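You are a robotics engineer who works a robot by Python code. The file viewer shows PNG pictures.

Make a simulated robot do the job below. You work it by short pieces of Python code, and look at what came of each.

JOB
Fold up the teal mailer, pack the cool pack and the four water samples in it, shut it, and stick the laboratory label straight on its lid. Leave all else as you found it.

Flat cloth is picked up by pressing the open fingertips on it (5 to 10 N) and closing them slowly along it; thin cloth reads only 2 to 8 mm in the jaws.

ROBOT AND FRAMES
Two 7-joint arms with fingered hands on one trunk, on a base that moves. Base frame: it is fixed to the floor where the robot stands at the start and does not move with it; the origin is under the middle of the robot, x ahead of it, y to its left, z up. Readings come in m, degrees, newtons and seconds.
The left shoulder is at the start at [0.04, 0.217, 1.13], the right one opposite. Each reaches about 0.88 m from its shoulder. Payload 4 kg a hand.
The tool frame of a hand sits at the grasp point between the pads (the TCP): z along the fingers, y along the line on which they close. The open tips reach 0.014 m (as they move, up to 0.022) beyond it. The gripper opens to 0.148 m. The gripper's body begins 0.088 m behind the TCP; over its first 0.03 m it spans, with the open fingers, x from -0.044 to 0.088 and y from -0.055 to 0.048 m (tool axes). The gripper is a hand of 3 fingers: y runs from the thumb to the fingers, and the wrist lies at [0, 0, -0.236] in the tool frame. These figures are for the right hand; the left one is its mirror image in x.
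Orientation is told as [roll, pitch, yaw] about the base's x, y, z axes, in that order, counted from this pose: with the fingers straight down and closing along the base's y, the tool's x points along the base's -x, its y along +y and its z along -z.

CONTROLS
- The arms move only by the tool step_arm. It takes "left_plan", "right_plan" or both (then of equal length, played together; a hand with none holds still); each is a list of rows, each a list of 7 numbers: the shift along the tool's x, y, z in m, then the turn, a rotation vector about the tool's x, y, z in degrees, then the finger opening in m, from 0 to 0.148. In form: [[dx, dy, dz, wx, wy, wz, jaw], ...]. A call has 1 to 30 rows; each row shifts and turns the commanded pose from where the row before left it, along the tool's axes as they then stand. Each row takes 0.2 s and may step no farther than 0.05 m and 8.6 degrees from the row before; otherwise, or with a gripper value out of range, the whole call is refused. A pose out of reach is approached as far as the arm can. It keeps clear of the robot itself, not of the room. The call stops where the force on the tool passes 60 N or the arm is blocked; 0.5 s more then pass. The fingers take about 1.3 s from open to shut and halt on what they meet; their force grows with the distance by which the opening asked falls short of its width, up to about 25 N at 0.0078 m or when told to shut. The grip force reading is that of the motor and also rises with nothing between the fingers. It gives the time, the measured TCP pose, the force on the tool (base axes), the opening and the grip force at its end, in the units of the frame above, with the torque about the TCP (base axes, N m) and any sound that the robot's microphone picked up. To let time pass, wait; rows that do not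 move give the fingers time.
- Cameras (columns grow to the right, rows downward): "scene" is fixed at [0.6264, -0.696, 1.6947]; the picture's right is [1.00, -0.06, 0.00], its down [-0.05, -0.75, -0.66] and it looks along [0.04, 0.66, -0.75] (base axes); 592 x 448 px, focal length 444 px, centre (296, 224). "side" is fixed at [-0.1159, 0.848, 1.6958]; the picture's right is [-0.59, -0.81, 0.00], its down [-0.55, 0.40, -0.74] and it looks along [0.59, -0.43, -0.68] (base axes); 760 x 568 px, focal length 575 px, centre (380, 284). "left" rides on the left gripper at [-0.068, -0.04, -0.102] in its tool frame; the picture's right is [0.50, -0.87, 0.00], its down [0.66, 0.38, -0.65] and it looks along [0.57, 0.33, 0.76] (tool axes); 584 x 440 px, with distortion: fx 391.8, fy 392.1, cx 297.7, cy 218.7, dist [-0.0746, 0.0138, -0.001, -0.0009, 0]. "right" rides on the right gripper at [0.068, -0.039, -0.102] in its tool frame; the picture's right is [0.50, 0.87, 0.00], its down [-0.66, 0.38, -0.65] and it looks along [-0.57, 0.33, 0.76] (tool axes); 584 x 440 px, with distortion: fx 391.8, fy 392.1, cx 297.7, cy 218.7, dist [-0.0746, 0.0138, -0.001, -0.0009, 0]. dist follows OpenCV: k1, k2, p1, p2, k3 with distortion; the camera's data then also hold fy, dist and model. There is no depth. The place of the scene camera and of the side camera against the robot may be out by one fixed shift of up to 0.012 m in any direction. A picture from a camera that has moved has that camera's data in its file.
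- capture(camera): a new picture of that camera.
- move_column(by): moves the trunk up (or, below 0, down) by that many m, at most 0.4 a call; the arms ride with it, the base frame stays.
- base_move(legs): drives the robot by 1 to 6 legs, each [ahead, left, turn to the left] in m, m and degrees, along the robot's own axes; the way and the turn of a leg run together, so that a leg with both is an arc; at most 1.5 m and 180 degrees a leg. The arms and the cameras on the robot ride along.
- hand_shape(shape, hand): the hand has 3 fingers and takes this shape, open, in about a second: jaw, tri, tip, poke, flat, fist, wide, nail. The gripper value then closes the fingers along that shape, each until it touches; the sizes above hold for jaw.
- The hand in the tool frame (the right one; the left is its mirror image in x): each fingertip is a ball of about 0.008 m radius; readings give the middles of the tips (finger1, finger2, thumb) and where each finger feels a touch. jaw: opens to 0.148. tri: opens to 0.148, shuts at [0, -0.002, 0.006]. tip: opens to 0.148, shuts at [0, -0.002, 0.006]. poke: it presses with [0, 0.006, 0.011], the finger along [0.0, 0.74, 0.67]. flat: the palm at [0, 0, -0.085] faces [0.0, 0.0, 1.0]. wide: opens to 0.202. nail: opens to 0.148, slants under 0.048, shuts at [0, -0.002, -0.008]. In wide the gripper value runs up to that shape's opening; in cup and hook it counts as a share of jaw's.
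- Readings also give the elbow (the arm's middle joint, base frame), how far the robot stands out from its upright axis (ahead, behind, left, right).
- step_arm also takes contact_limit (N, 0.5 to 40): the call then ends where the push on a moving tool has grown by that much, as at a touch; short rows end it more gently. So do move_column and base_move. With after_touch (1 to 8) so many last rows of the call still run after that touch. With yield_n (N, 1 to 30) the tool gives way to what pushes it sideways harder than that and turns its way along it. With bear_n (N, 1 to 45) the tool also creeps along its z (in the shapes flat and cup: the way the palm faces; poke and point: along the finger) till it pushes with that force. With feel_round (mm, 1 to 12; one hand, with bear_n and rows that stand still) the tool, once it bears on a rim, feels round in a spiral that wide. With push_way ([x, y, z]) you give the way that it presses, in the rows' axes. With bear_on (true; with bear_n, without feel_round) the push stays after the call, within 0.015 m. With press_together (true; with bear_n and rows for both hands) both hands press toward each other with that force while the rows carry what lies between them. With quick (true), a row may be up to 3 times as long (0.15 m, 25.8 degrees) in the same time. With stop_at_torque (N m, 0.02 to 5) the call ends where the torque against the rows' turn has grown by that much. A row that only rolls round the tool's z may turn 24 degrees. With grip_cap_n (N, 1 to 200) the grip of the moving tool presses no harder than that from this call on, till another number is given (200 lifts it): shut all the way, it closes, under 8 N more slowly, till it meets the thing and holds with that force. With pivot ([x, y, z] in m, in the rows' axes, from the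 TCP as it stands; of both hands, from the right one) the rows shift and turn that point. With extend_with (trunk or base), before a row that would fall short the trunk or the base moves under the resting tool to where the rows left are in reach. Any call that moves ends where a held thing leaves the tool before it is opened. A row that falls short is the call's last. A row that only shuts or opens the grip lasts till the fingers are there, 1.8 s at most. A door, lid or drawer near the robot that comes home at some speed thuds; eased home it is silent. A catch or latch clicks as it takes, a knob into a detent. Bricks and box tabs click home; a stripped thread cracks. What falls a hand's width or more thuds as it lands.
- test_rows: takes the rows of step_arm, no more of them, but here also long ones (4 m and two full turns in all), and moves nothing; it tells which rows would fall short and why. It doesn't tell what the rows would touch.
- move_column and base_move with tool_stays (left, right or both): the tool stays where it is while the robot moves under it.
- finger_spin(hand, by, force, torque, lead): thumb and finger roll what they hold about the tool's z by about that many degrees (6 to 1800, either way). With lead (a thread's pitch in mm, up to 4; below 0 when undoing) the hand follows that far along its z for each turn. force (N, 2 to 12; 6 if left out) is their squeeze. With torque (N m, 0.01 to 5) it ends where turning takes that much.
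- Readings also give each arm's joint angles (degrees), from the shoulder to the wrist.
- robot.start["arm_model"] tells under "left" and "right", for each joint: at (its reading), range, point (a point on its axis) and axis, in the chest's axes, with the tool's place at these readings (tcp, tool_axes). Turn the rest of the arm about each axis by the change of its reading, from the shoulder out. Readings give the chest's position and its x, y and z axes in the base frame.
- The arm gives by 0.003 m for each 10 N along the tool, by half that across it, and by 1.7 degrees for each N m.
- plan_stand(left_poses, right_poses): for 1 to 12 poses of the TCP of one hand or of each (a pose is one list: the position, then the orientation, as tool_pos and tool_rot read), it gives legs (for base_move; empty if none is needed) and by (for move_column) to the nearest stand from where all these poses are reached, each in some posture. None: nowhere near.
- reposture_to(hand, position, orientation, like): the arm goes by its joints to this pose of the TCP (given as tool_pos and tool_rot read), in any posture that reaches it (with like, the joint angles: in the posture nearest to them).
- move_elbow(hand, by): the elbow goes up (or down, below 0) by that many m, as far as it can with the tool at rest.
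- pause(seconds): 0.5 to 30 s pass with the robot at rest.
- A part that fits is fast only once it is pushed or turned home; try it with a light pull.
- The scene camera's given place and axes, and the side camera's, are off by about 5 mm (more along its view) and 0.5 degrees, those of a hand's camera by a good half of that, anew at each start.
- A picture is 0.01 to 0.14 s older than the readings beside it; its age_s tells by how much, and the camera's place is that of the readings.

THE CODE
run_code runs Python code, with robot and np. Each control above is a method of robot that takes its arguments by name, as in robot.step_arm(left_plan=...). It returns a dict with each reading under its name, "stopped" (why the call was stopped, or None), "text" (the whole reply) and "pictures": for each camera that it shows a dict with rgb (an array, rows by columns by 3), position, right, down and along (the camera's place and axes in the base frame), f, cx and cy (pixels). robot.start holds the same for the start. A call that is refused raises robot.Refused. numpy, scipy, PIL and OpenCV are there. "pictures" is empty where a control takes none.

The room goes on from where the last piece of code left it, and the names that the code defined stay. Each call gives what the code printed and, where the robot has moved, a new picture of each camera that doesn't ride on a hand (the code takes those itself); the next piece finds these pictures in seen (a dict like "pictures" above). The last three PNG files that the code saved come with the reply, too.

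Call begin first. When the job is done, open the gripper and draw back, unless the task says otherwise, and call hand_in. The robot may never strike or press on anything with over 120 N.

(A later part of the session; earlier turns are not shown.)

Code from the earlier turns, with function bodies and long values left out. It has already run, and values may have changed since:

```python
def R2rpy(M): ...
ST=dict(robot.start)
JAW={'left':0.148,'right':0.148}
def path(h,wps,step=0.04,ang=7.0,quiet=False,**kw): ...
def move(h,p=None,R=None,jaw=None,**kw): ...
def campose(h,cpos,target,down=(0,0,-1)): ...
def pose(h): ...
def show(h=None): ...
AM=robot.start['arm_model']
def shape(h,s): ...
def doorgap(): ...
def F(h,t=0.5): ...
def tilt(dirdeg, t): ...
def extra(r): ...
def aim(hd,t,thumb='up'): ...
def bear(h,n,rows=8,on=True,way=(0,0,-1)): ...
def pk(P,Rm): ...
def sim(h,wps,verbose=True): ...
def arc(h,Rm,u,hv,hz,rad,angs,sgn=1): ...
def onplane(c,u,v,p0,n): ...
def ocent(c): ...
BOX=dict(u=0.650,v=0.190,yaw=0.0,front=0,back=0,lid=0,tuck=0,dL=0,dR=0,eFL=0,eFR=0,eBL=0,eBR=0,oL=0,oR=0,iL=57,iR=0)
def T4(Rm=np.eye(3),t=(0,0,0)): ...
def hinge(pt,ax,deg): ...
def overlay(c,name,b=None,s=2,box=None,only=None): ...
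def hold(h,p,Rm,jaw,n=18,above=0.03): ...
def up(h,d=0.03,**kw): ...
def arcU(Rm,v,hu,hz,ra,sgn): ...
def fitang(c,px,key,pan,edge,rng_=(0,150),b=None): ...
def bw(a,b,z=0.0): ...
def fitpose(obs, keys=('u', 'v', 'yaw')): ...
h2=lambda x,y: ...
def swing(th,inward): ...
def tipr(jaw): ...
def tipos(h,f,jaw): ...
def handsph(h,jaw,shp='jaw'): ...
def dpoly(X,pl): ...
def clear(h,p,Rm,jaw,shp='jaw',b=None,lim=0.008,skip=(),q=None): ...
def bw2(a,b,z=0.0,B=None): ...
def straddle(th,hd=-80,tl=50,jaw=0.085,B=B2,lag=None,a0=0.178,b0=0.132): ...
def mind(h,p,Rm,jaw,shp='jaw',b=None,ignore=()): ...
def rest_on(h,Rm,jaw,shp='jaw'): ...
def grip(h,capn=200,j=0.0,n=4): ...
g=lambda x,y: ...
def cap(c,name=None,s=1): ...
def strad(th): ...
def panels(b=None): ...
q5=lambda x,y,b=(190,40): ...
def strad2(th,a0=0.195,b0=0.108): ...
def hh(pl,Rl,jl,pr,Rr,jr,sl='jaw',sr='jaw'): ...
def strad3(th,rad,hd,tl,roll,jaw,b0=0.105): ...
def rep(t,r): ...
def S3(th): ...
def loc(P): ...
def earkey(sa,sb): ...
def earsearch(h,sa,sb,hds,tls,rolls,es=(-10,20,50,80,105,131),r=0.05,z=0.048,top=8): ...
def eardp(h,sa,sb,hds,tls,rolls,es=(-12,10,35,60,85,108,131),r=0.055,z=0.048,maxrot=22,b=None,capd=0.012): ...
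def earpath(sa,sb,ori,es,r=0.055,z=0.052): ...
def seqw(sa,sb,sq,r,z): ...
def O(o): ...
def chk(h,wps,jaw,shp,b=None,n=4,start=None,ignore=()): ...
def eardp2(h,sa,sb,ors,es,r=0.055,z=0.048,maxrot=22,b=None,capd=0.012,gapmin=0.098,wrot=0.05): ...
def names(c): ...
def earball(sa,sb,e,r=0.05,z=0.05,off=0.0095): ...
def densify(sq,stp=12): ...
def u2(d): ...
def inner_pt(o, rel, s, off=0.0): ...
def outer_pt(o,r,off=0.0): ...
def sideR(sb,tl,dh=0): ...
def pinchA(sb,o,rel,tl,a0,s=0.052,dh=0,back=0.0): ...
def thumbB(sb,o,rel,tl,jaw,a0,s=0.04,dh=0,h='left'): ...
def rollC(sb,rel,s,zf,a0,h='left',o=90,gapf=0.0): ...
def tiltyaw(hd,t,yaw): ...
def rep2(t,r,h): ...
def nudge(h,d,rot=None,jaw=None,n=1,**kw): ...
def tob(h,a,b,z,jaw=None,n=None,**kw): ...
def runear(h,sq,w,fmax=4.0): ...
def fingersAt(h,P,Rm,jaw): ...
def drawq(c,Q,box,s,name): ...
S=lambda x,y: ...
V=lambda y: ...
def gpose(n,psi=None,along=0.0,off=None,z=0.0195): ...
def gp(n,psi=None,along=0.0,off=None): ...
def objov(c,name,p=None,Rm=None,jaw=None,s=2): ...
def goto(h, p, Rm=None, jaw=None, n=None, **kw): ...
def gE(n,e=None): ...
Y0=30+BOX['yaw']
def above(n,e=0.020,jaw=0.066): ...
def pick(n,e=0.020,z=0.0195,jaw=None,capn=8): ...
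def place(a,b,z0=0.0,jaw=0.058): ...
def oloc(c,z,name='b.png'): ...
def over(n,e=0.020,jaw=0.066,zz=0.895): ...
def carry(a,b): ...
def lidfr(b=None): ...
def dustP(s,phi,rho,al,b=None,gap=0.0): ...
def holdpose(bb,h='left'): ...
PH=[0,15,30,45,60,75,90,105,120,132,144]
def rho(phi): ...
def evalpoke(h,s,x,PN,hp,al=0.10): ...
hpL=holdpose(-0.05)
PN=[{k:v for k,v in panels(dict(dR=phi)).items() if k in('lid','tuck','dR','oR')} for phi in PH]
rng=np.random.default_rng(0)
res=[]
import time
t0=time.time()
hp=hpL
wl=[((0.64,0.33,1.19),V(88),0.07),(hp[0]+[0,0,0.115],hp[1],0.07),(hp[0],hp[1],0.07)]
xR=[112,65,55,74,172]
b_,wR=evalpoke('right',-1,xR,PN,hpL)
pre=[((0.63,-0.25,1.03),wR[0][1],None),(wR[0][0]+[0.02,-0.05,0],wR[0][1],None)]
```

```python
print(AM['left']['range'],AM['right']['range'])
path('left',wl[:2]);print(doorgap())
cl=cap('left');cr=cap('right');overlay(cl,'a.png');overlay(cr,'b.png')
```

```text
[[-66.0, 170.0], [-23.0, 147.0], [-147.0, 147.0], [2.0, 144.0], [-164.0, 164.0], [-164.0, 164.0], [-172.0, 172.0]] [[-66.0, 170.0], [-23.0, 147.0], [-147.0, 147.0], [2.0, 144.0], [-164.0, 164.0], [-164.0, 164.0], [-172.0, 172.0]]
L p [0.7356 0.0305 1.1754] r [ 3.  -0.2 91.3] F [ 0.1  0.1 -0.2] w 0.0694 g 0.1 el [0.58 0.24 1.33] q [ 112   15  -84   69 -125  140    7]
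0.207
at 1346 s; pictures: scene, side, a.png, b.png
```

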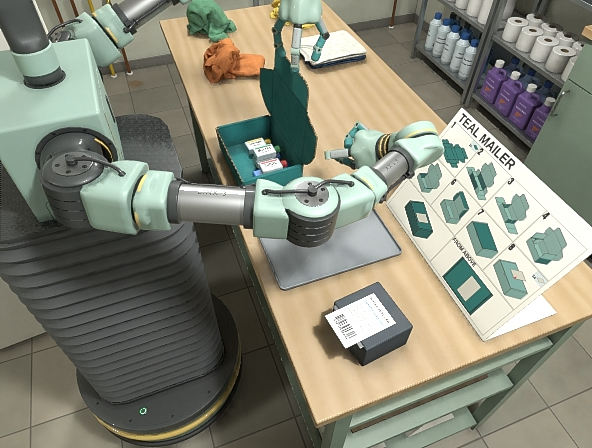

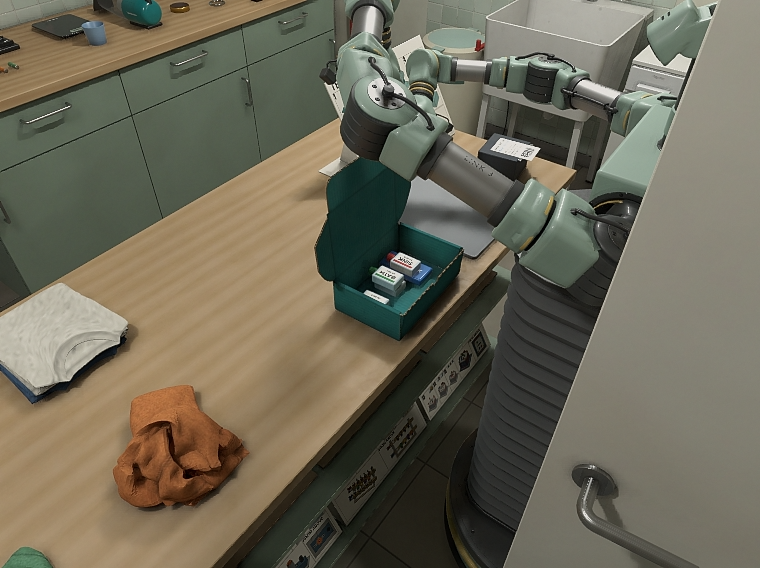

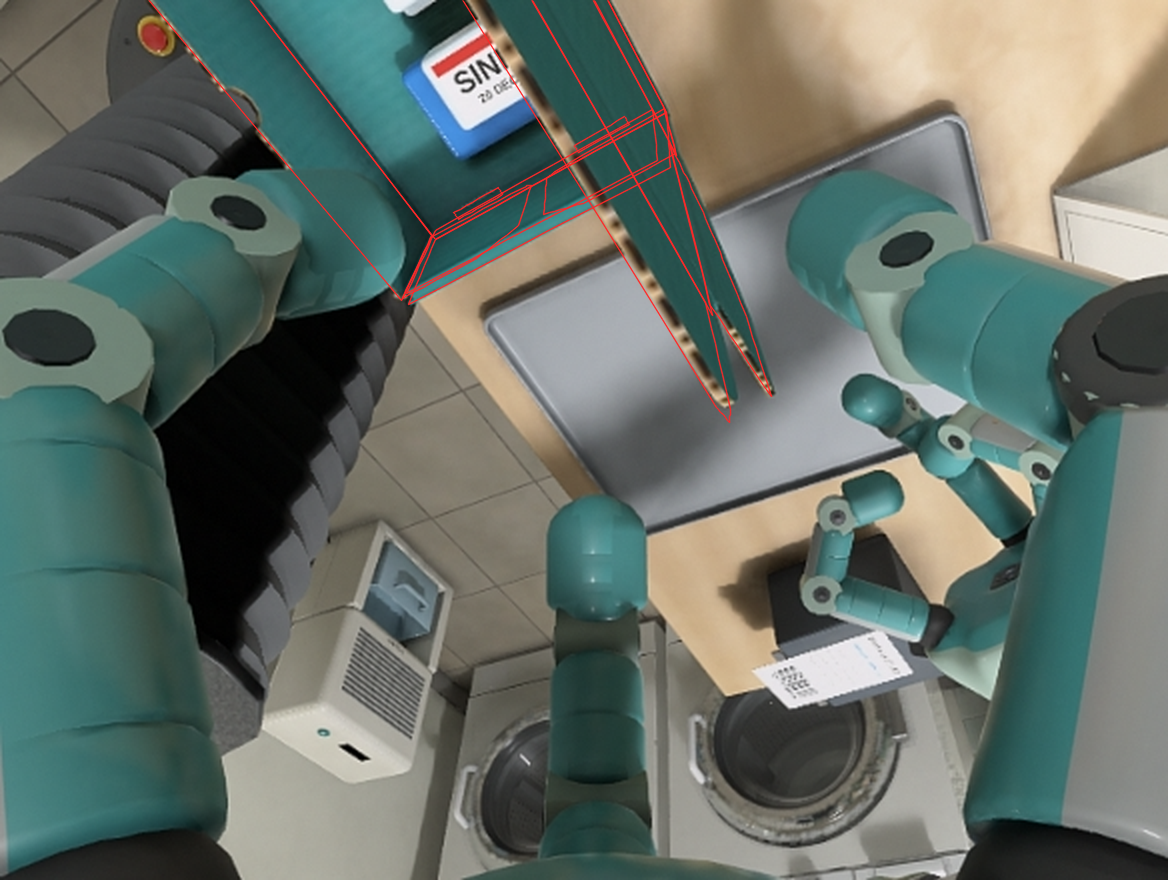

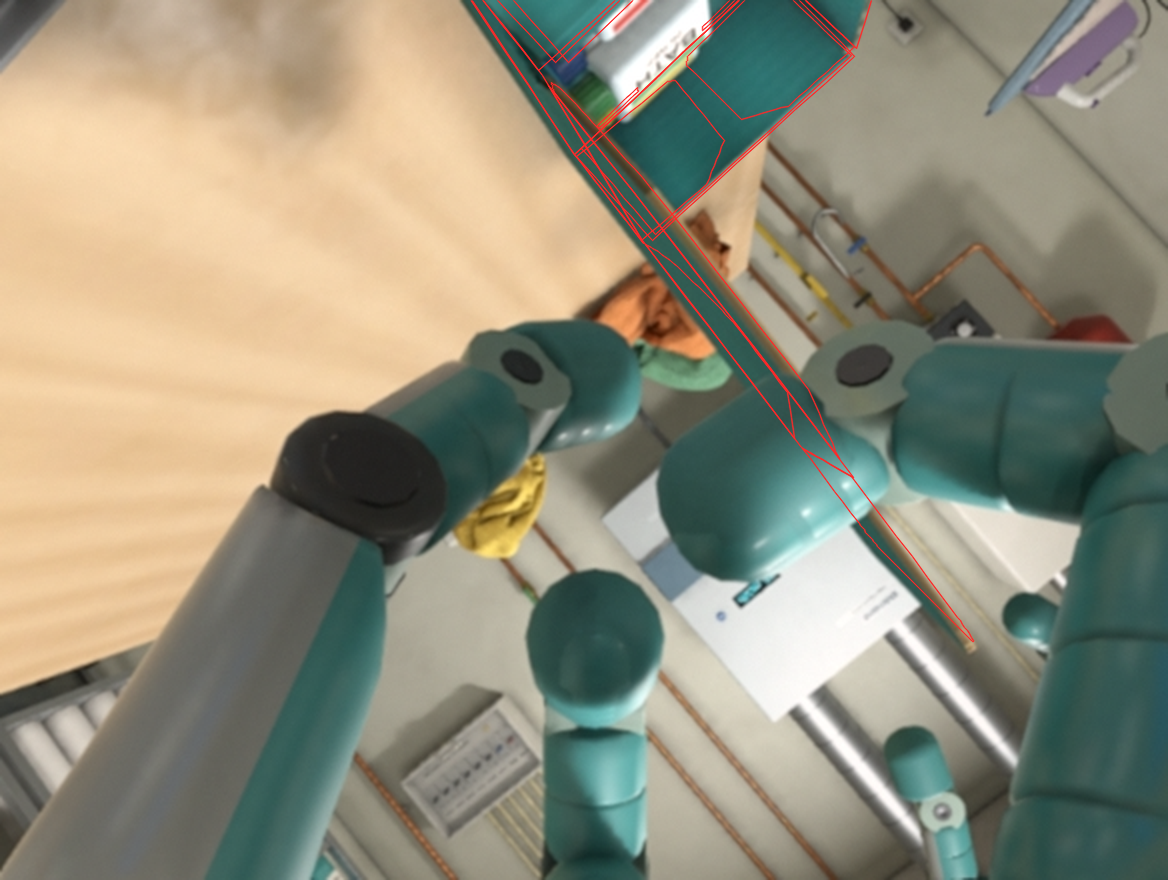

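```python
hp=(hpL[0]+[0.001,0,0],hpL[1])
goto('left',hp[0]+[0,0,0.04],hp[1],contact_limit=4)
goto('left',hp[0],hp[1],contact_limit=4);show('left')
r=grip('left',25,0.0,n=10);print(r['left_fingertips']);show('left')
r=bear('left',10,rows=6);show('left');print(r.get('left_touch'),loc(pose('left')[0]))
cl=cap('left');overlay(cl,'a.png')
```

```text
L p [0.732  0.0319 1.0623] r [ 2.9  0.5 91.8] F [-0.4 -0.6 -0.6] w 0.0694 g 0.1 el [0.59 0.27 1.23] q [  96   19  -79   83 -131  132   19]
  grip left 0.015 24.8 [None, None, [0.0, -0.0048, 0.0028]] 
[[-0.0052, 0.0031, 0.0012], [0.0043, 0.0035, 0.0019], [0.0006, -0.01, 0.0032]]
L p [0.731  0.0332 1.0618] r [ 2.9  0.4 91.8] F [-0.4 -0.1 -0.6] w 0.015 g 24.8 el [0.59 0.27 1.23] q [  96   19  -79   83 -131  132   19]
L p [0.7325 0.0326 1.0618] r [ 2.6  0.6 92. ] F [1.4 0.2 9.3] w 0.0151 g 24.7 el [0.6  0.27 1.23] q [  96   19  -79   83 -131  131   20]
[None, None, [0.0, -0.0051, 0.0021]] [ 0.0922 -0.049   0.2183]
at 1358 s; pictures: scene, side, a.png
```

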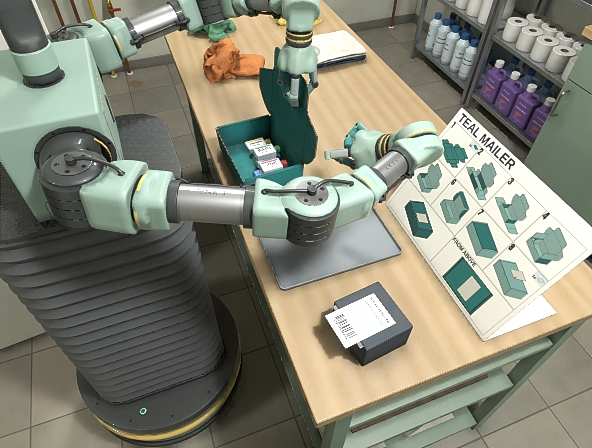

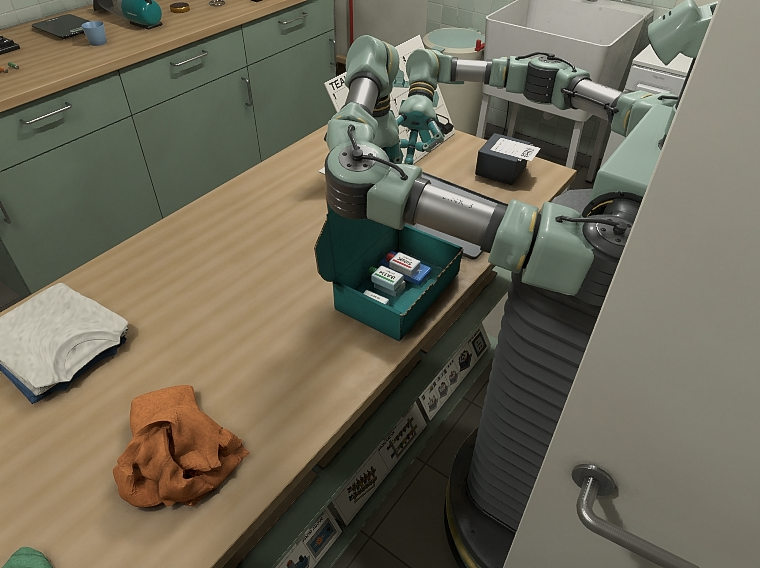

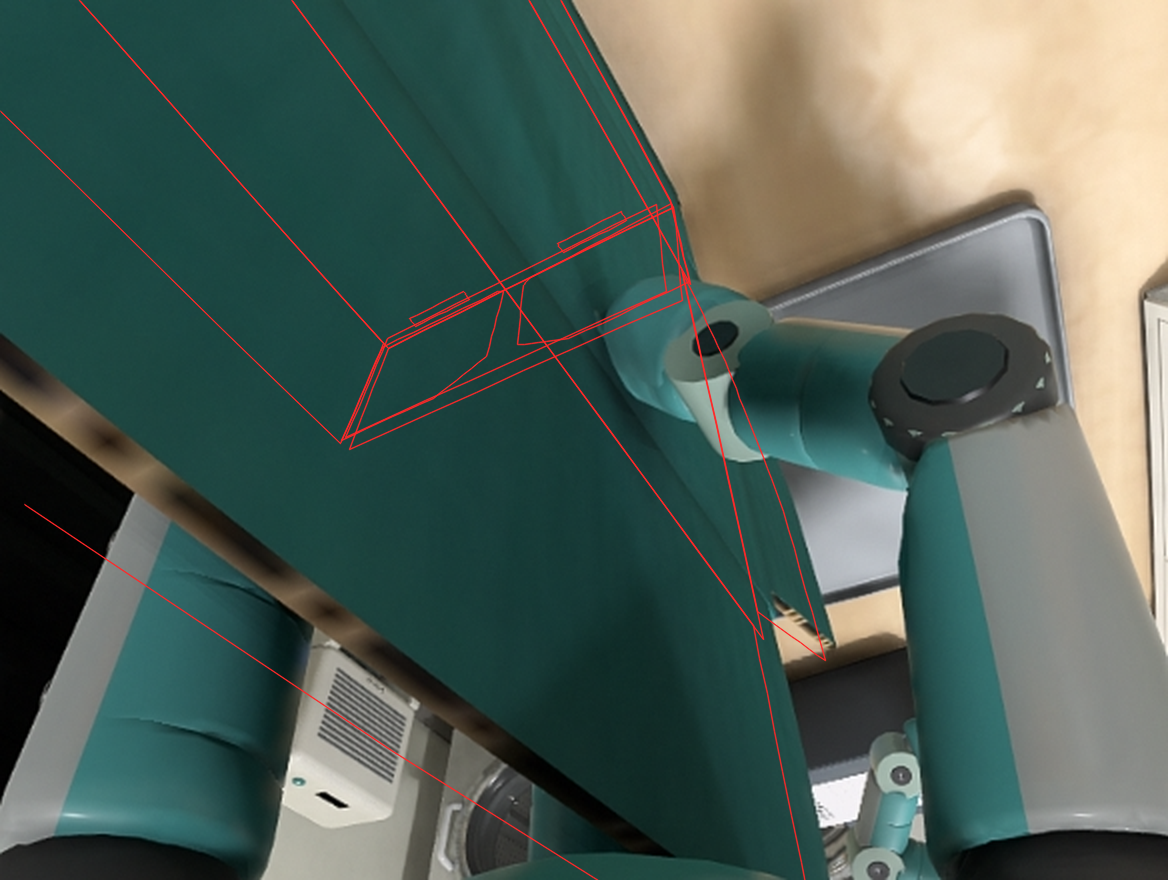

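```python
p0,no=dustP(-1,0,rho(0),0.10,gap=0.008)
goto('right',pk(p0,wR[0][1])+[0.003,-0.015,0],wR[0][1]);goto('right',pk(p0,wR[0][1]),wR[0][1]);show('right')
for i in range(1,6):
    r=goto('right',*wR[i],n=4);print(PH[i],'R',F('right').round(1),'L',F('left').round(1),r.get('right_touch'))
    if np.linalg.norm(F('right'))>12: break
show()
cr=cap('right');overlay(cr,'a.png',b=dict(dR=75));cs=cap('scene');overlay(cs,'b.png',b=dict(dR=75),s=5,box=(190,30,380,220))
```

```text
R p [ 0.7538 -0.0865  1.0173] r [54.8 -6.5 28.1] F [-0.5  0.2 -0.6] w 0.0 g 0.0 el [ 0.58 -0.4   1.15] q [ 83  27 -82  62 -74  98  60]
15 R [ 2.5 -1.7  1.7] L [-1.5  1.2  9.5] [None, None, [0.0047, 0.0011, 0.0148]]
30 R [ 2.6 -2.   0.1] L [-0.9  1.4  9.6] [None, None, [0.0052, -0.0001, 0.0157]]
45 R [ 2.1 -2.2 -0.8] L [-1.1  1.9 10.6] [None, None, [0.0049, 0.0021, 0.0156]]
60 R [ 1.7 -1.7  0.7] L [-0.9  1.4  9.2] [None, None, [0.0052, 0.0011, 0.0148]]
75 R [ 1.3 -1.6 -0.6] L [-0.9  2.4  9.1] [None, None, [0.0053, 0.0007, 0.0161]]
L p [0.7326 0.0324 1.0616] r [ 2.7  0.6 91.9] F [-1.4  0.8  8.8] w 0.0151 g 24.7 el [0.6  0.27 1.23] q [  96   19  -79   83 -131  131   20]
R p [ 0.6907 -0.0603  1.019 ] r [64.9 -7.5  2.4] F [ 0.4 -0.5 -0.3] w 0.0 g 0.0 el [ 0.51 -0.49  1.1 ] q [ 70  44 -74 105 -73  49 110]
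at 1376 s; pictures: scene, side, a.png, b.png
```

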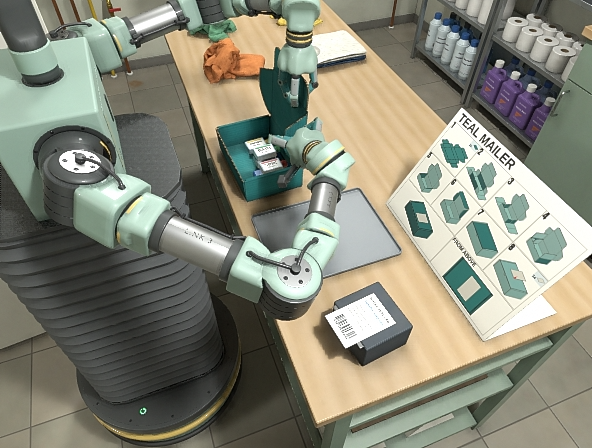

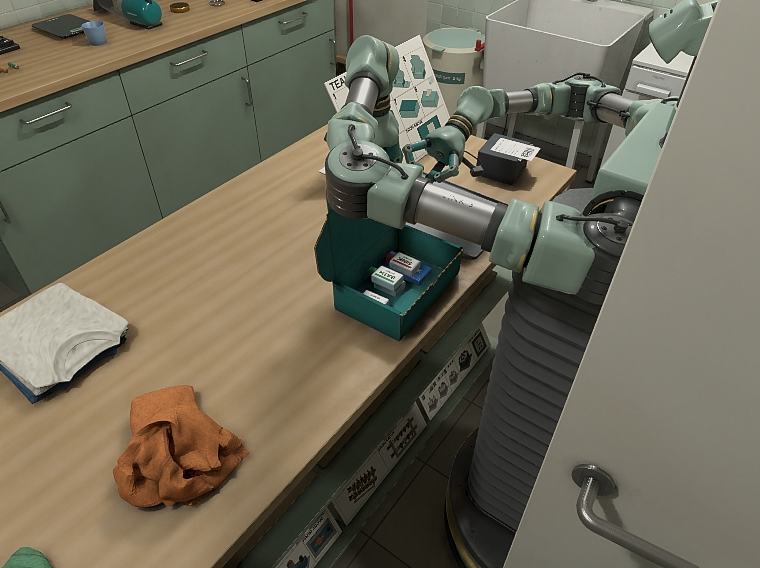

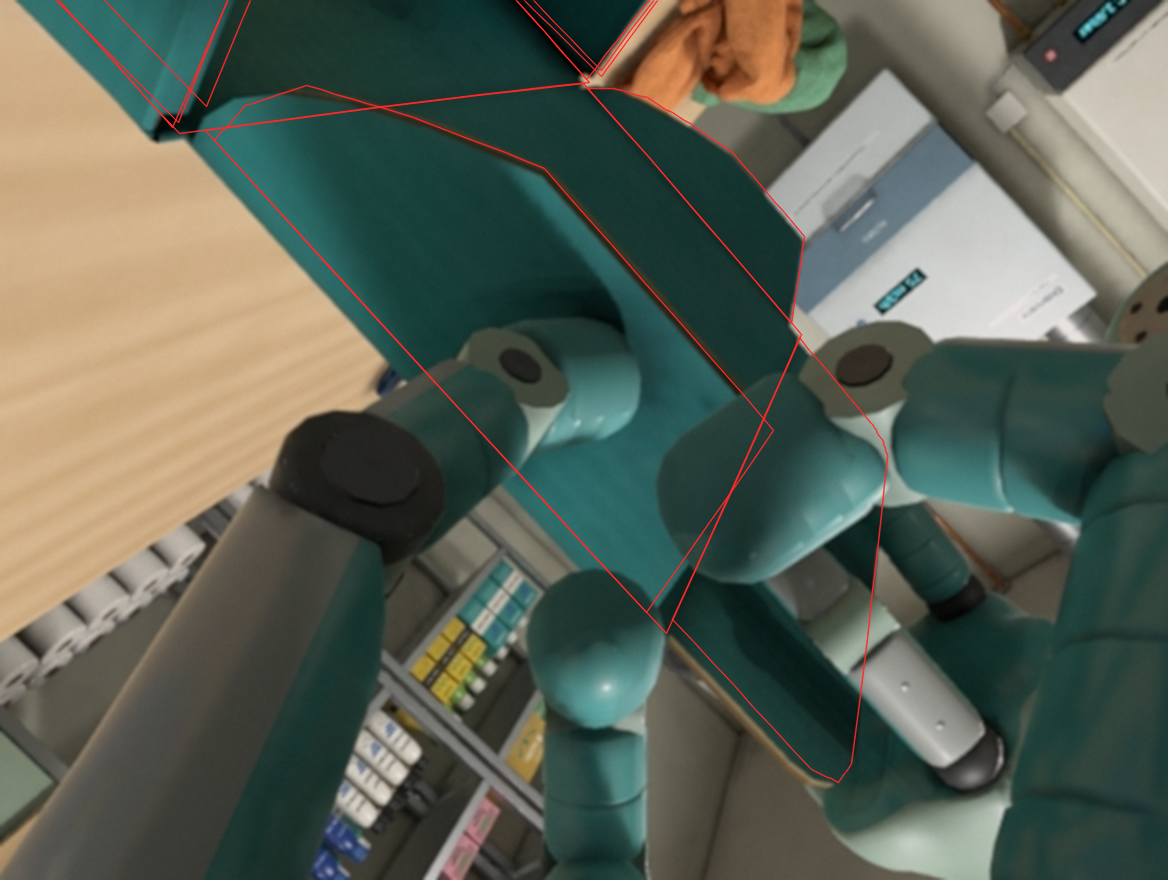

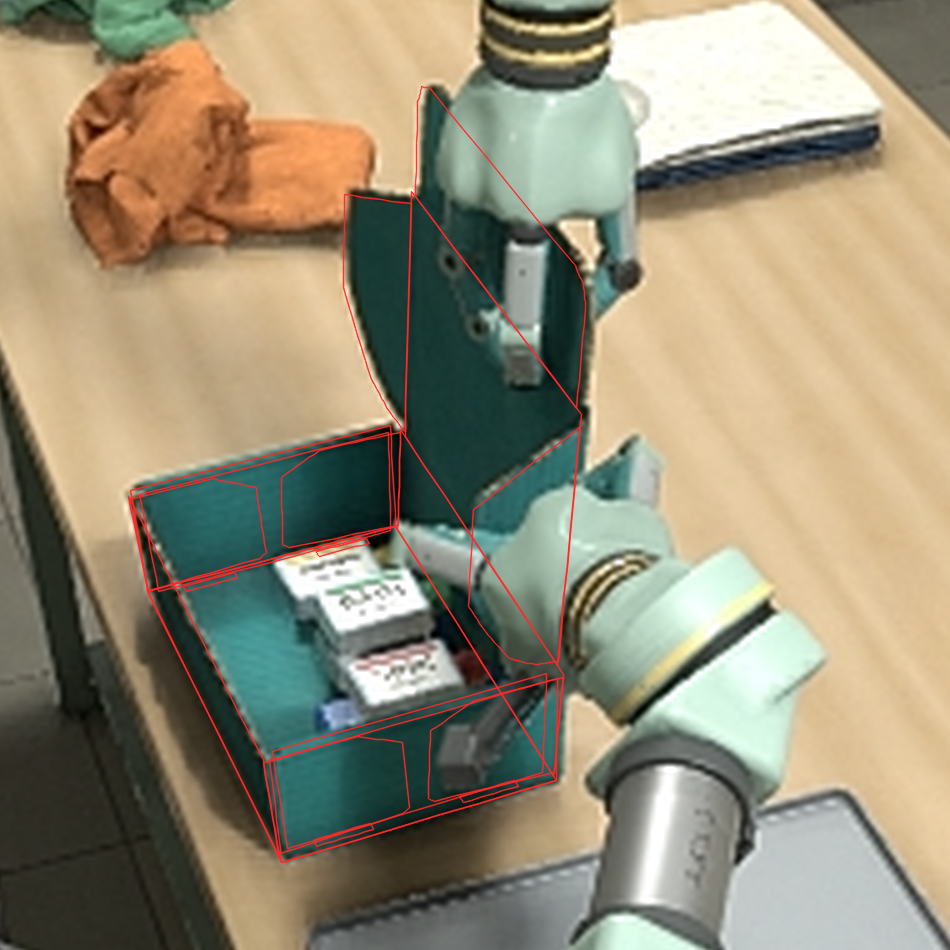

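```python
def pokepose(s,phi,x,gap=0.0,al=0.10):
    t=phi/144;Rm=O((x[0]+(x[1]-x[0])*t,x[2]+(x[3]-x[2])*t,x[4]));return pk(dustP(s,phi,rho(phi),al,gap=gap)[0],Rm),Rm
for i in range(6,10):
    r=goto('right',*wR[i],n=4);print(PH[i],'R',F('right').round(1),'L',F('left').round(1),r.get('right_touch'))
    if np.linalg.norm(F('right'))>12: break
show('right');c1=cap('right');overlay(c1,'a.png',b=dict(dR=132))
for ph in(120,105,90,75,65):
    r=goto('right',*pokepose(-1,ph,xR),n=3);print(ph,F('right').round(1),r.get('right_touch'))
cr=cap('right');overlay(cr,'b.png',b=dict(dR=90))
```

```text
90 R [ 0.7 -2.  -0.7] L [0.  1.1 9.1] [None, None, [0.0053, 0.0015, 0.0154]]
105 R [-1.2 -1.5  0. ] L [ 1.5  1.9 10.1] [None, None, [-0.0045, 0.0003, 0.0152]]
120 R [ 0.3 -2.3  0.8] L [1.3 1.7 9.3] [None, None, [-0.0048, 0.0008, 0.0147]]
132 R [-1.5 -3.3 -0.7] L [1.3 1.  9.9] [None, None, [-0.0049, 0.001, 0.0152]]
R p [ 0.6906 -0.013   1.0189] r [ 72.2  -7.8 -17. ] F [-1.2 -1.7 -0.9] w 0.0 g 0.1 el [ 0.5  -0.48  1.06] q [  62   42  -72  120 -123   31  170]
120 [-0.6 -1.1  0.6] [None, None, [-0.0051, 0.0007, 0.0141]]
105 [-0.7 -0.3  0.2] None
90 [-0.4 -0.2  0.4] None
75 [0.2 0.7 0.4] None
65 [ 0.4  0.4 -0.4] None
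at 1397 s; pictures: scene, side, a.png, b.png
```

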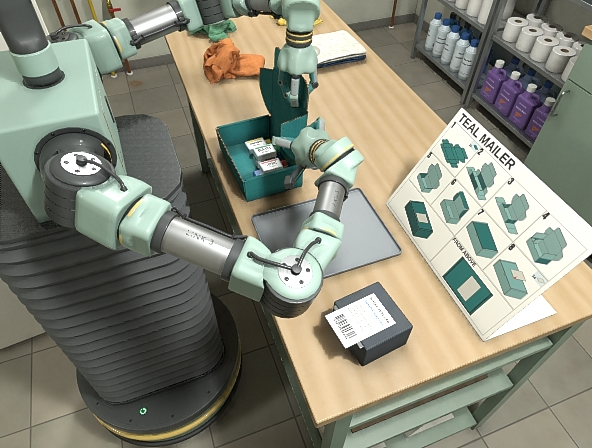

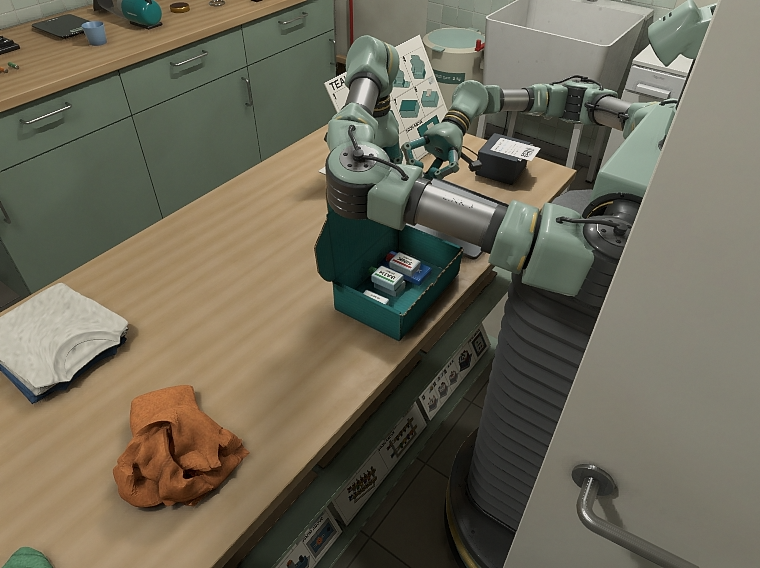

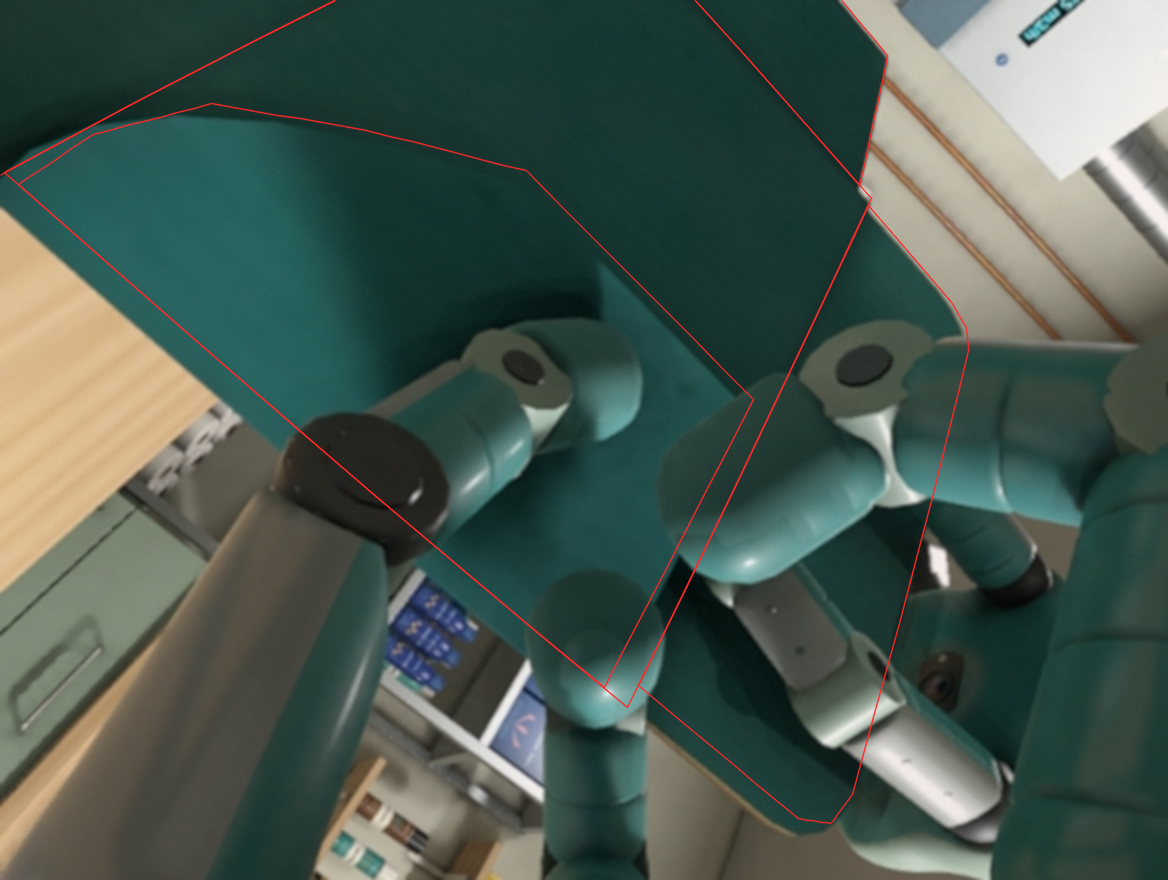

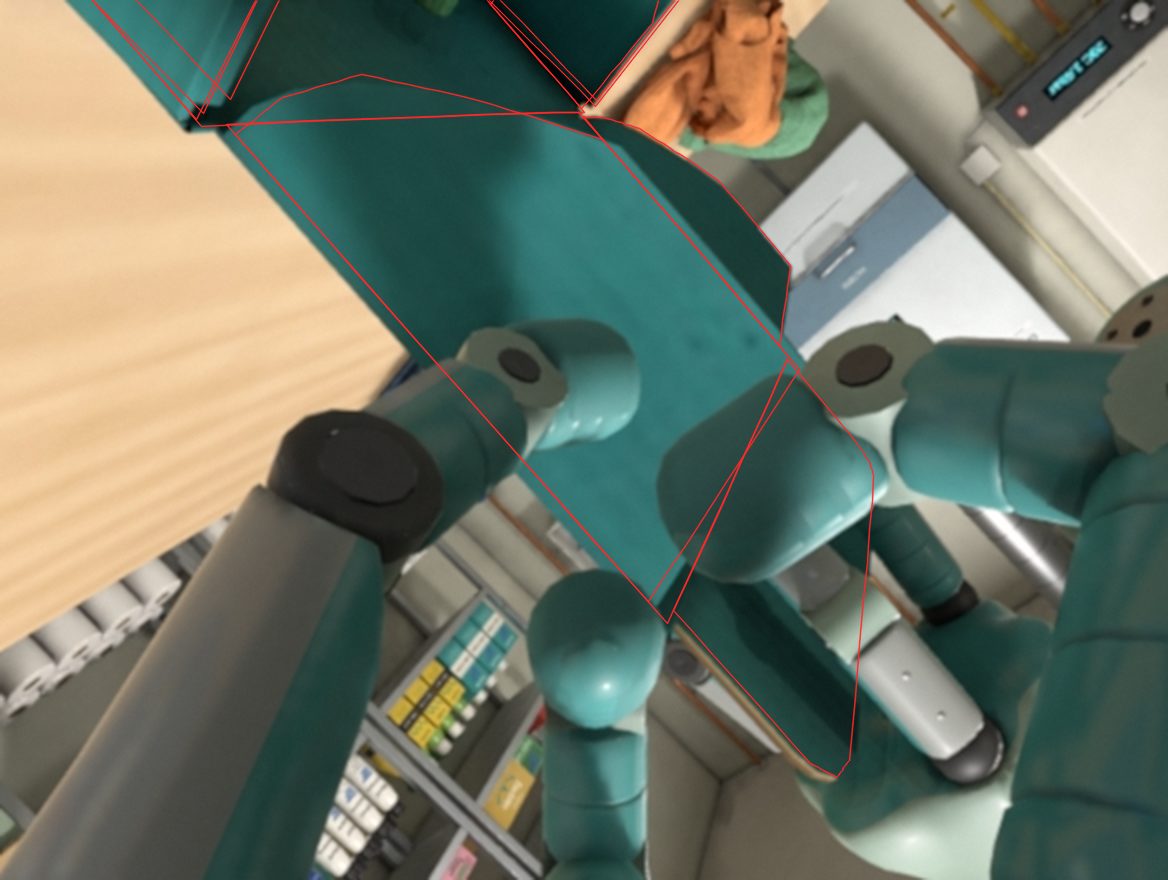

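```python
print(fitang(cr,[(640/2,168/2),(770/2,318/2)],'dR','dR',(4,5),(60,140)))
p,Rm=pose('right')
move('right',p+[0,-0.06,0.0],None)
cs=cap('scene');overlay(cs,'b.png',b=dict(dR=100),s=6,box=(210,60,350,210))
cpos=bw(-0.10,-0.125,0.27);pc,Rc=campose('right',cpos,bw(0.05,-0.11,0.12));print(pc,R2rpy(Rc))
cr=cap('right');overlay(cr,'a.png',b=dict(dR=100))
```

```text
(110.5, 0.3557757523838159)
R p [ 0.692  -0.1282  1.0215] r [63.5 -7.4  5.9] F [ 0.6 -0.3 -0.3] w 0.0 g 0.0 el [ 0.49 -0.52  1.1 ] q [ 68  50 -68 100 -70  65  95]
[ 0.6379 -0.0362  1.0281] [-81.9182  59.6518 104.2803]
at 1398 s; pictures: scene, side, b.png, a.png
```

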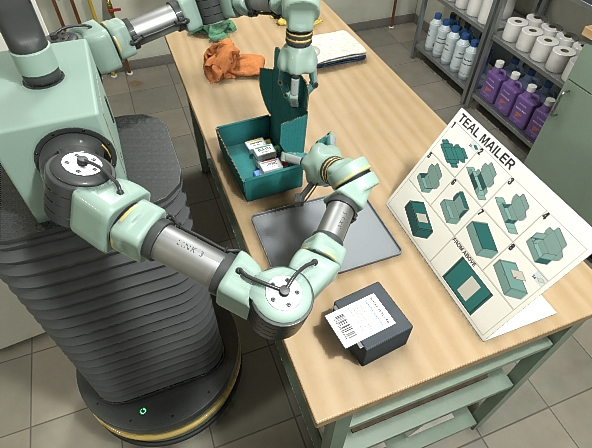

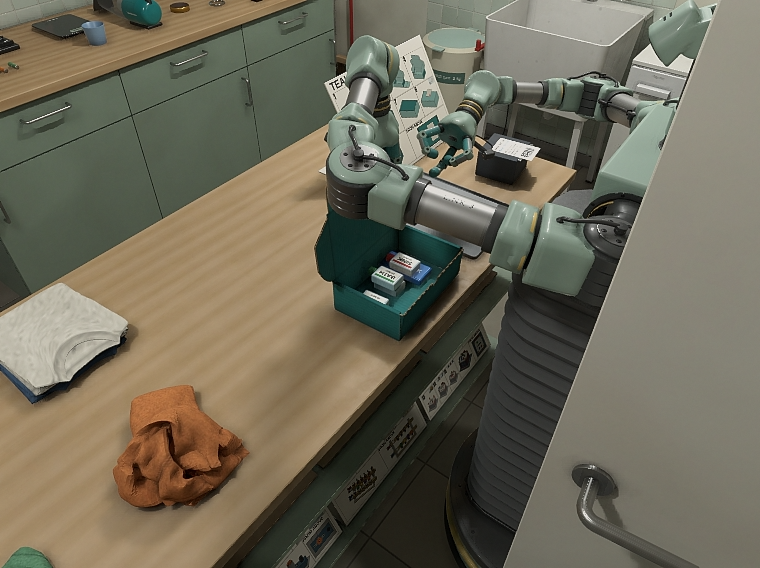

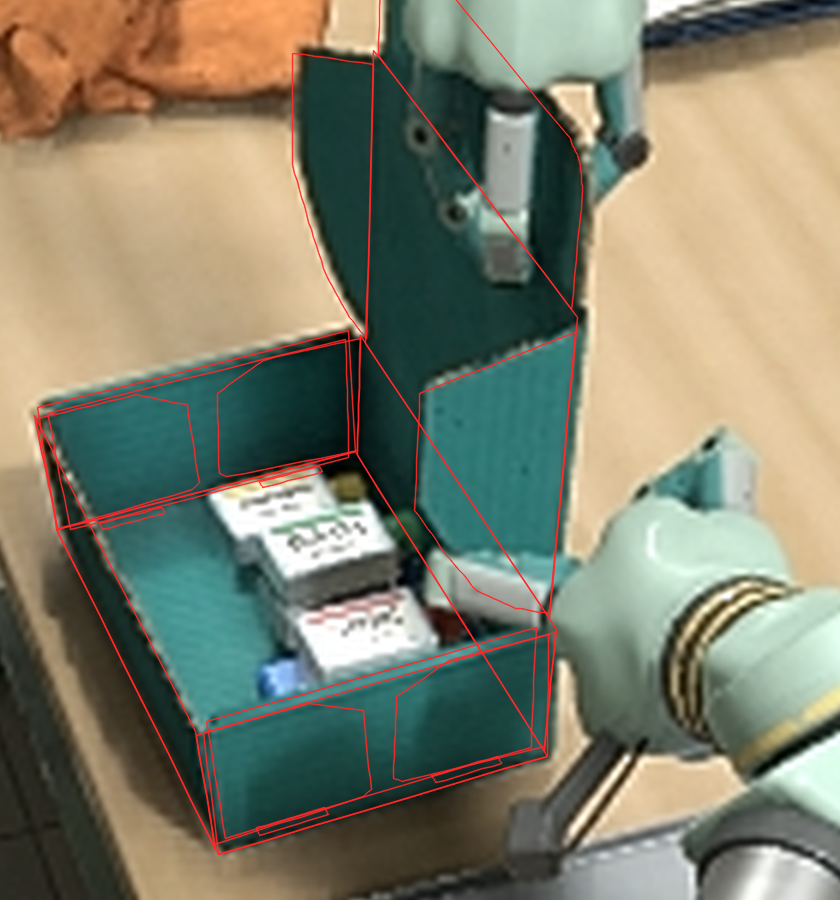

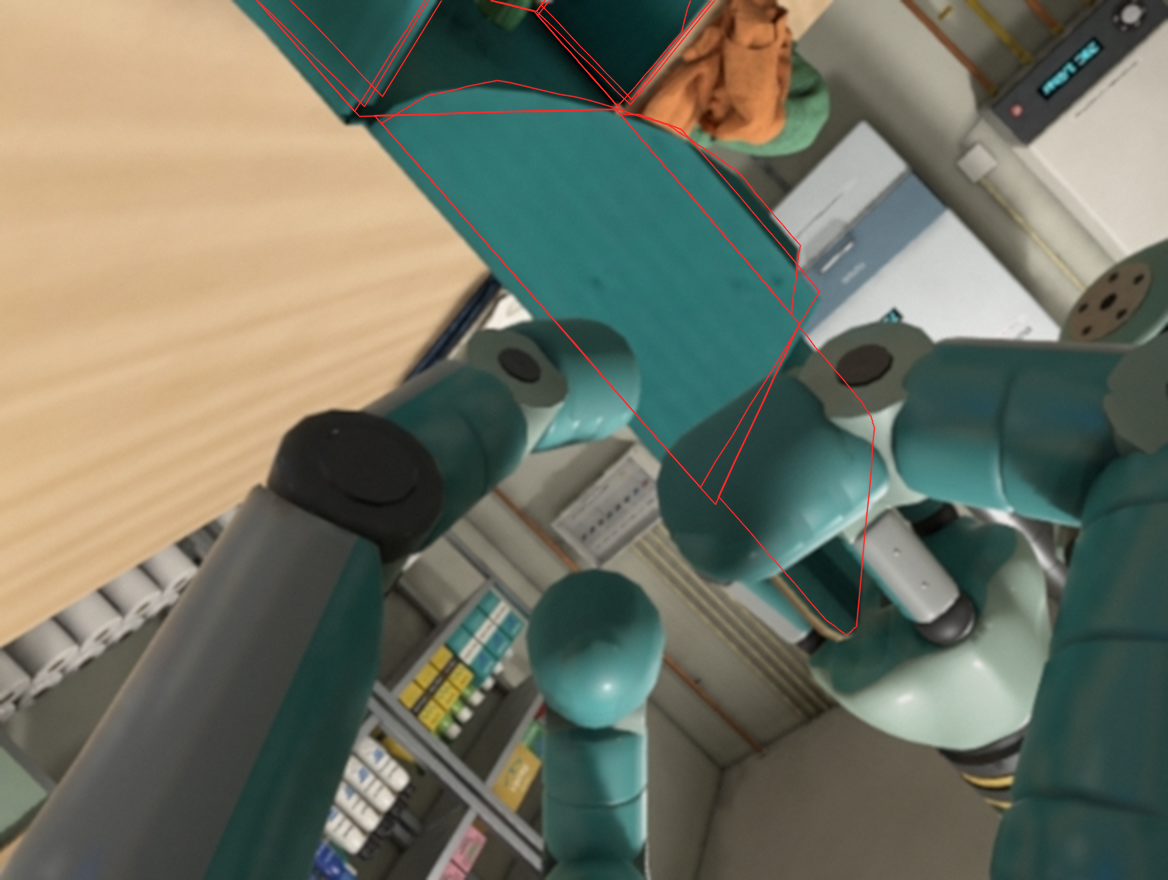

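```python
BOX['dR']=102
r=nudge('left',(0,0,0.002),jaw=0.06,n=4);show('left')
goto('left',hp[0]+[0,0,0.12],hp[1],n=8)
cl=cap('left');overlay(cl,'a.png')
hpR=holdpose(0.04);hpR=(hpR[0]+[0.001,0,0],hpR[1])
PNL=[{k:v for k,v in panels(dict(dL=phi)).items() if k in('lid','tuck','dL','oL')} for phi in PH]
for xL in([-112,-65,55,74,-172],[-112,-62,55,70,-160],[-105,-60,50,65,180],[-100,-45,65,70,-90]):
    b_,wL=evalpoke('left',1,xL,PNL,hpR);print(xL,b_)
    preL=[((0.70,0.30,1.18),V(85),0),((0.70,0.36,1.10),wL[1][1],0),(wL[1][0]+[0.025,0.05,0],wL[1][1],0)]
    sim('left',preL+[wL[i] for i in(1,4,7,9)])
```

```text
L p [0.7337 0.0324 1.0584] r [ 2.9  0.5 91.9] F [ 0.8 -0.1 -0.5] w 0.059 g 0.1 el [0.6  0.27 1.23] q [  96   19  -79   83 -131  131   19]
[-112, -65, 55, 74, -172] (np.float64(0.0061734409335707785), (144, 'dL', 'f2.d'))
   q [ 121   49  -97   83 -125  139  -23] el [0.47 0.43 1.32] err 0.000
   q [ 101   50 -110   33  -97  162  -11] el [0.5  0.43 1.22] err 0.000
   q [  88   39 -102   22  -90  150   -5] el [0.55 0.38 1.17] err 0.000
   q [ 85  51 -88  56 -76 119  33] el [0.5  0.44 1.16] err 0.000
   q [ 77  66 -82  83 -57  87  60] el [0.42 0.49 1.15] err 0.000
   q [ 70  74 -80 102 -44  55  76] el [0.37 0.51 1.15] err 0.000
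   q [ 66  75 -79 111 -38  36  83] el [0.36 0.52 1.14] err 0.000
  worst 0.000 doorgap 0.101 | every row is in reach
[-112, -62, 55, 70, -160] (np.float64(0.007195375584194304), (144, 'dL', 'f2.d'))
   q [ 121   49  -97   83 -125  139  -23] el [0.47 0.43 1.32] err 0.000
   q [  99   51 -103   34 -102  162  -21] el [0.5  0.44 1.22] err 0.000
   q [ 87  40 -94  24 -95 148 -13] el [0.54 0.39 1.17] err 0.000
   q [ 80  51 -79  57 -83 122  23] el [0.5  0.44 1.15] err 0.000
   q [ 70  66 -70  85 -64  88  53] el [0.41 0.49 1.14] err 0.000
   q [ 62  74 -69 105 -53  55  75] el [0.36 0.52 1.14] err 0.000
   q [ 60  75 -70 114 -53  35  89] el [0.35 0.52 1.14] err 0.000
  worst 0.000 doorgap 0.098 | every row is in reach
[-105, -60, 50, 65, 180] (np.float64(0.005343057741600023), (144, 'dL', 'f2.d'))
   q [ 121   49  -97   83 -125  139  -23] el [0.47 0.43 1.32] err 0.000
   q [  92   58  -79   49 -102  144   30] el [0.46 0.47 1.2 ] err 0.000
   q [ 81  50 -72  46 -96 129  38] el [0.5  0.43 1.15] err 0.000
   q [ 74  54 -64  68 -90 115  59] el [0.47 0.45 1.13] err 0.000
   q [ 60  66 -54  92 -76  87  87] el [0.4  0.5  1.12] err 0.000
   q [ 51  72 -51 110 -71  58 111] el [0.36 0.51 1.12] err 0.000
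   q [ 48  73 -52 117 -77  42 129] el [0.35 0.52 1.12] err 0.000
  worst 0.000 doorgap 0.098 | every row is in reach
[-100, -45, 65, 70, -90] (np.float64(0.007210620894134026), (144, 'dL', 'th.d'))
   q [ 121   49  -97   83 -125  139  -23] el [0.47 0.43 1.32] err 0.000
   q [ 86  61 -79  47 -82 137 -55] el [0.45 0.48 1.18] err 0.000
   q [ 77  52 -76  43 -77 124 -52] el [0.49 0.44 1.14] err 0.000
   q [ 71  58 -70  66 -68 104 -32] el [0.45 0.47 1.13] err 0.000
   q [ 61  74 -67  96 -51  65  -6] el [0.36 0.52 1.14] err 0.000
   q [ 60  80 -72 119 -54  27  25] el [0.33 0.53 1.15] err 0.000
   q [  46   78  -58  128 -109   19   86] el [0.33 0.52 1.13] err 0.000
  worst 0.000 doorgap 0.083 | every row is in reach
at 1403 s; pictures: scene, side, a.png
```

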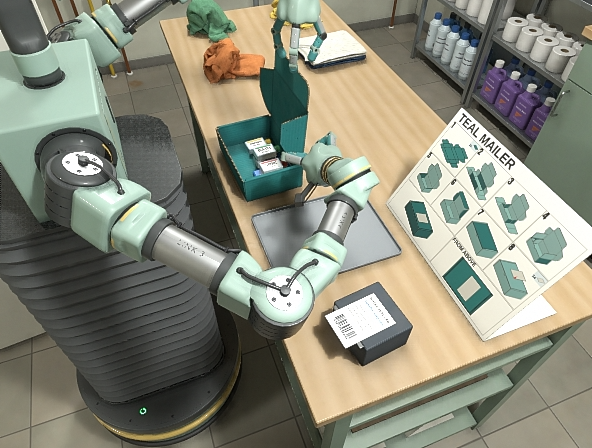

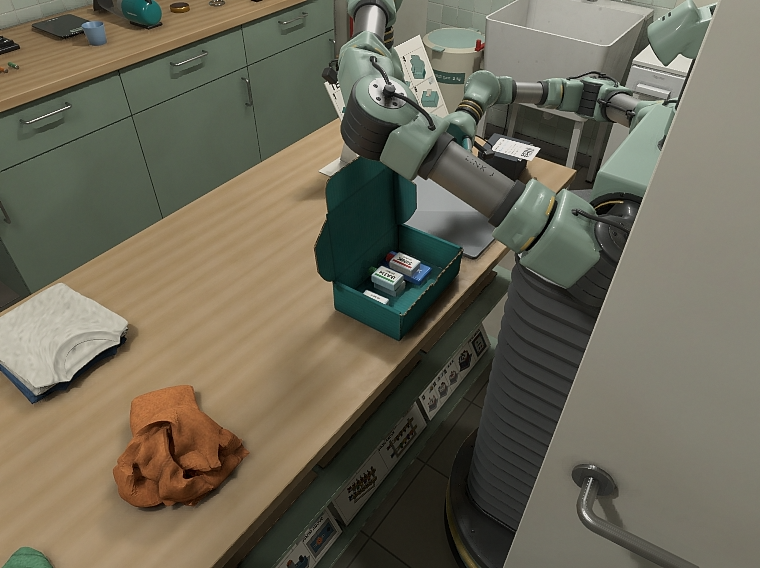

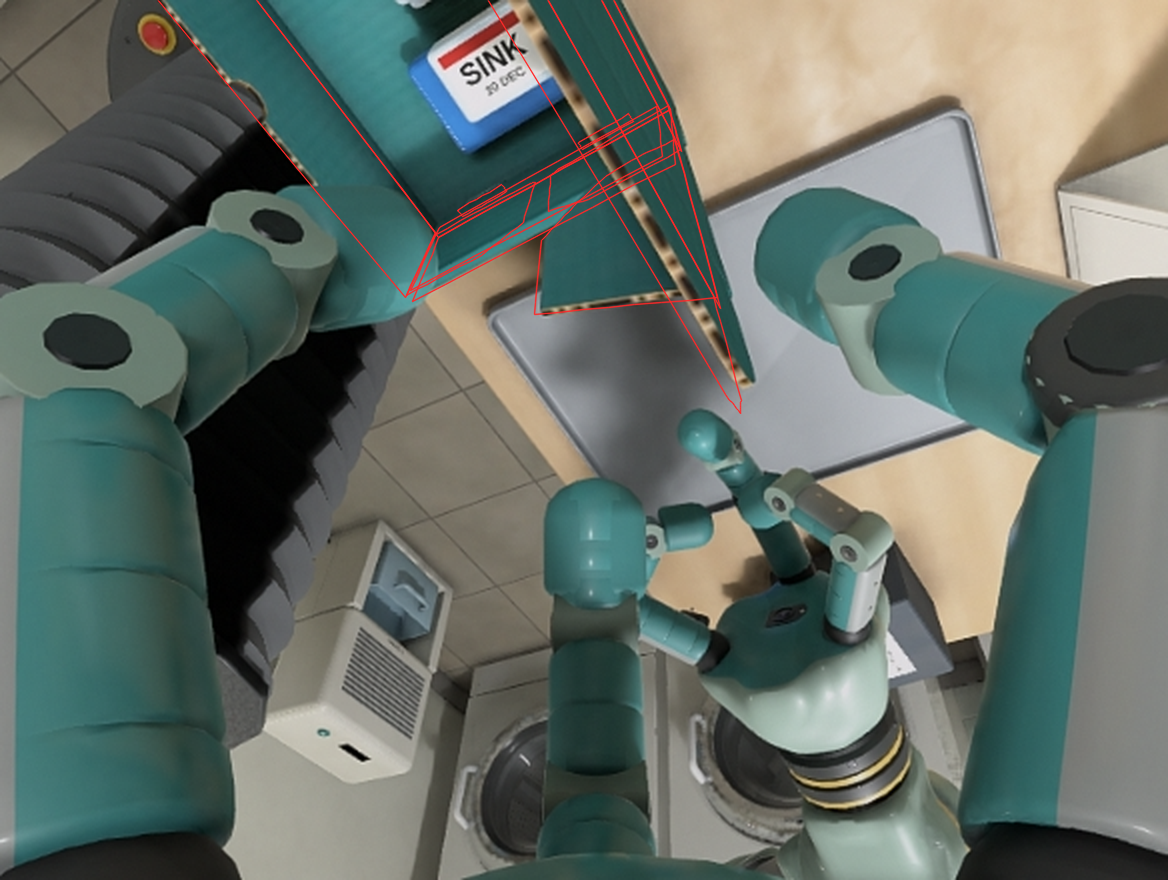

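```python
BOX['lid']=-1.2
hpR=holdpose(0.035)
PNL=[{k:v for k,v in panels(dict(dL=phi)).items() if k in('lid','tuck','dL','oL')} for phi in PH]
xL=[-104,-64,52,72,-176];b_,wL=evalpoke('left',1,xL,PNL,hpR);print(b_)
path('left',[((0.70,0.33,1.19),V(85),0.05)],quiet=True);shape('left','poke')
preL=[((0.70,0.36,1.10),wL[1][1],None),(wL[1][0]+[0.025,0.04,0],wL[1][1],None)]
chk('left',preL,0,'poke');sim('left',preL+[wL[i] for i in(1,4,7,9)],False)
path('left',preL);print(doorgap())
path('right',[((0.66,-0.20,1.10),tilt(70,30)@V(60),None)],quiet=True);shape('right','jaw')
wr=[((0.68,-0.15,1.19),V(88),0.07),(hpR[0]+[0,0,0.115],hpR[1],0.07),(hpR[0],hpR[1],0.07)]
chk('right',wr,0.148,'jaw');sim('right',wr)
```

```text
(np.float64(0.006079835821398604), (0, 'dL', 'th.d'))
   dL/th.tip:107 | dL/th.tip:40
  worst 0.000 doorgap 0.097 | every row is in reach
L p [0.7504 0.2888 1.0201] r [ 54.1   3.3 169.2] F [-0.1 -0.1 -1.2] w 0.0 g 0.1 el [0.5  0.44 1.15] q [ 80  50 -73  50 -90 124  39]
0.168
   tuck/f2.tip:123 | tuck/th.tip:31 | tuck/palm:10
   q [ 123   25  -98   88 -101  120   24] el [ 0.53 -0.38  1.37] err 0.000
   q [ 115  -21  -90   30 -115  130    5] el [ 0.54 -0.1   1.33] err 0.012
   q [ 102  -21  -90   35 -119  121   14] el [ 0.57 -0.1   1.26] err 0.001
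  worst 0.012 doorgap 9.000 | right hand would fall short: row 2, 3 (row 2: joint 2 at its end (1 is at the shoulder); short by 0.033 m and 1.0 degrees; another posture of the arm reaches the last pose; with extend_with the robot looks for a place from which the rows are in reach)
at 1415 s; pictures: scene, side
```

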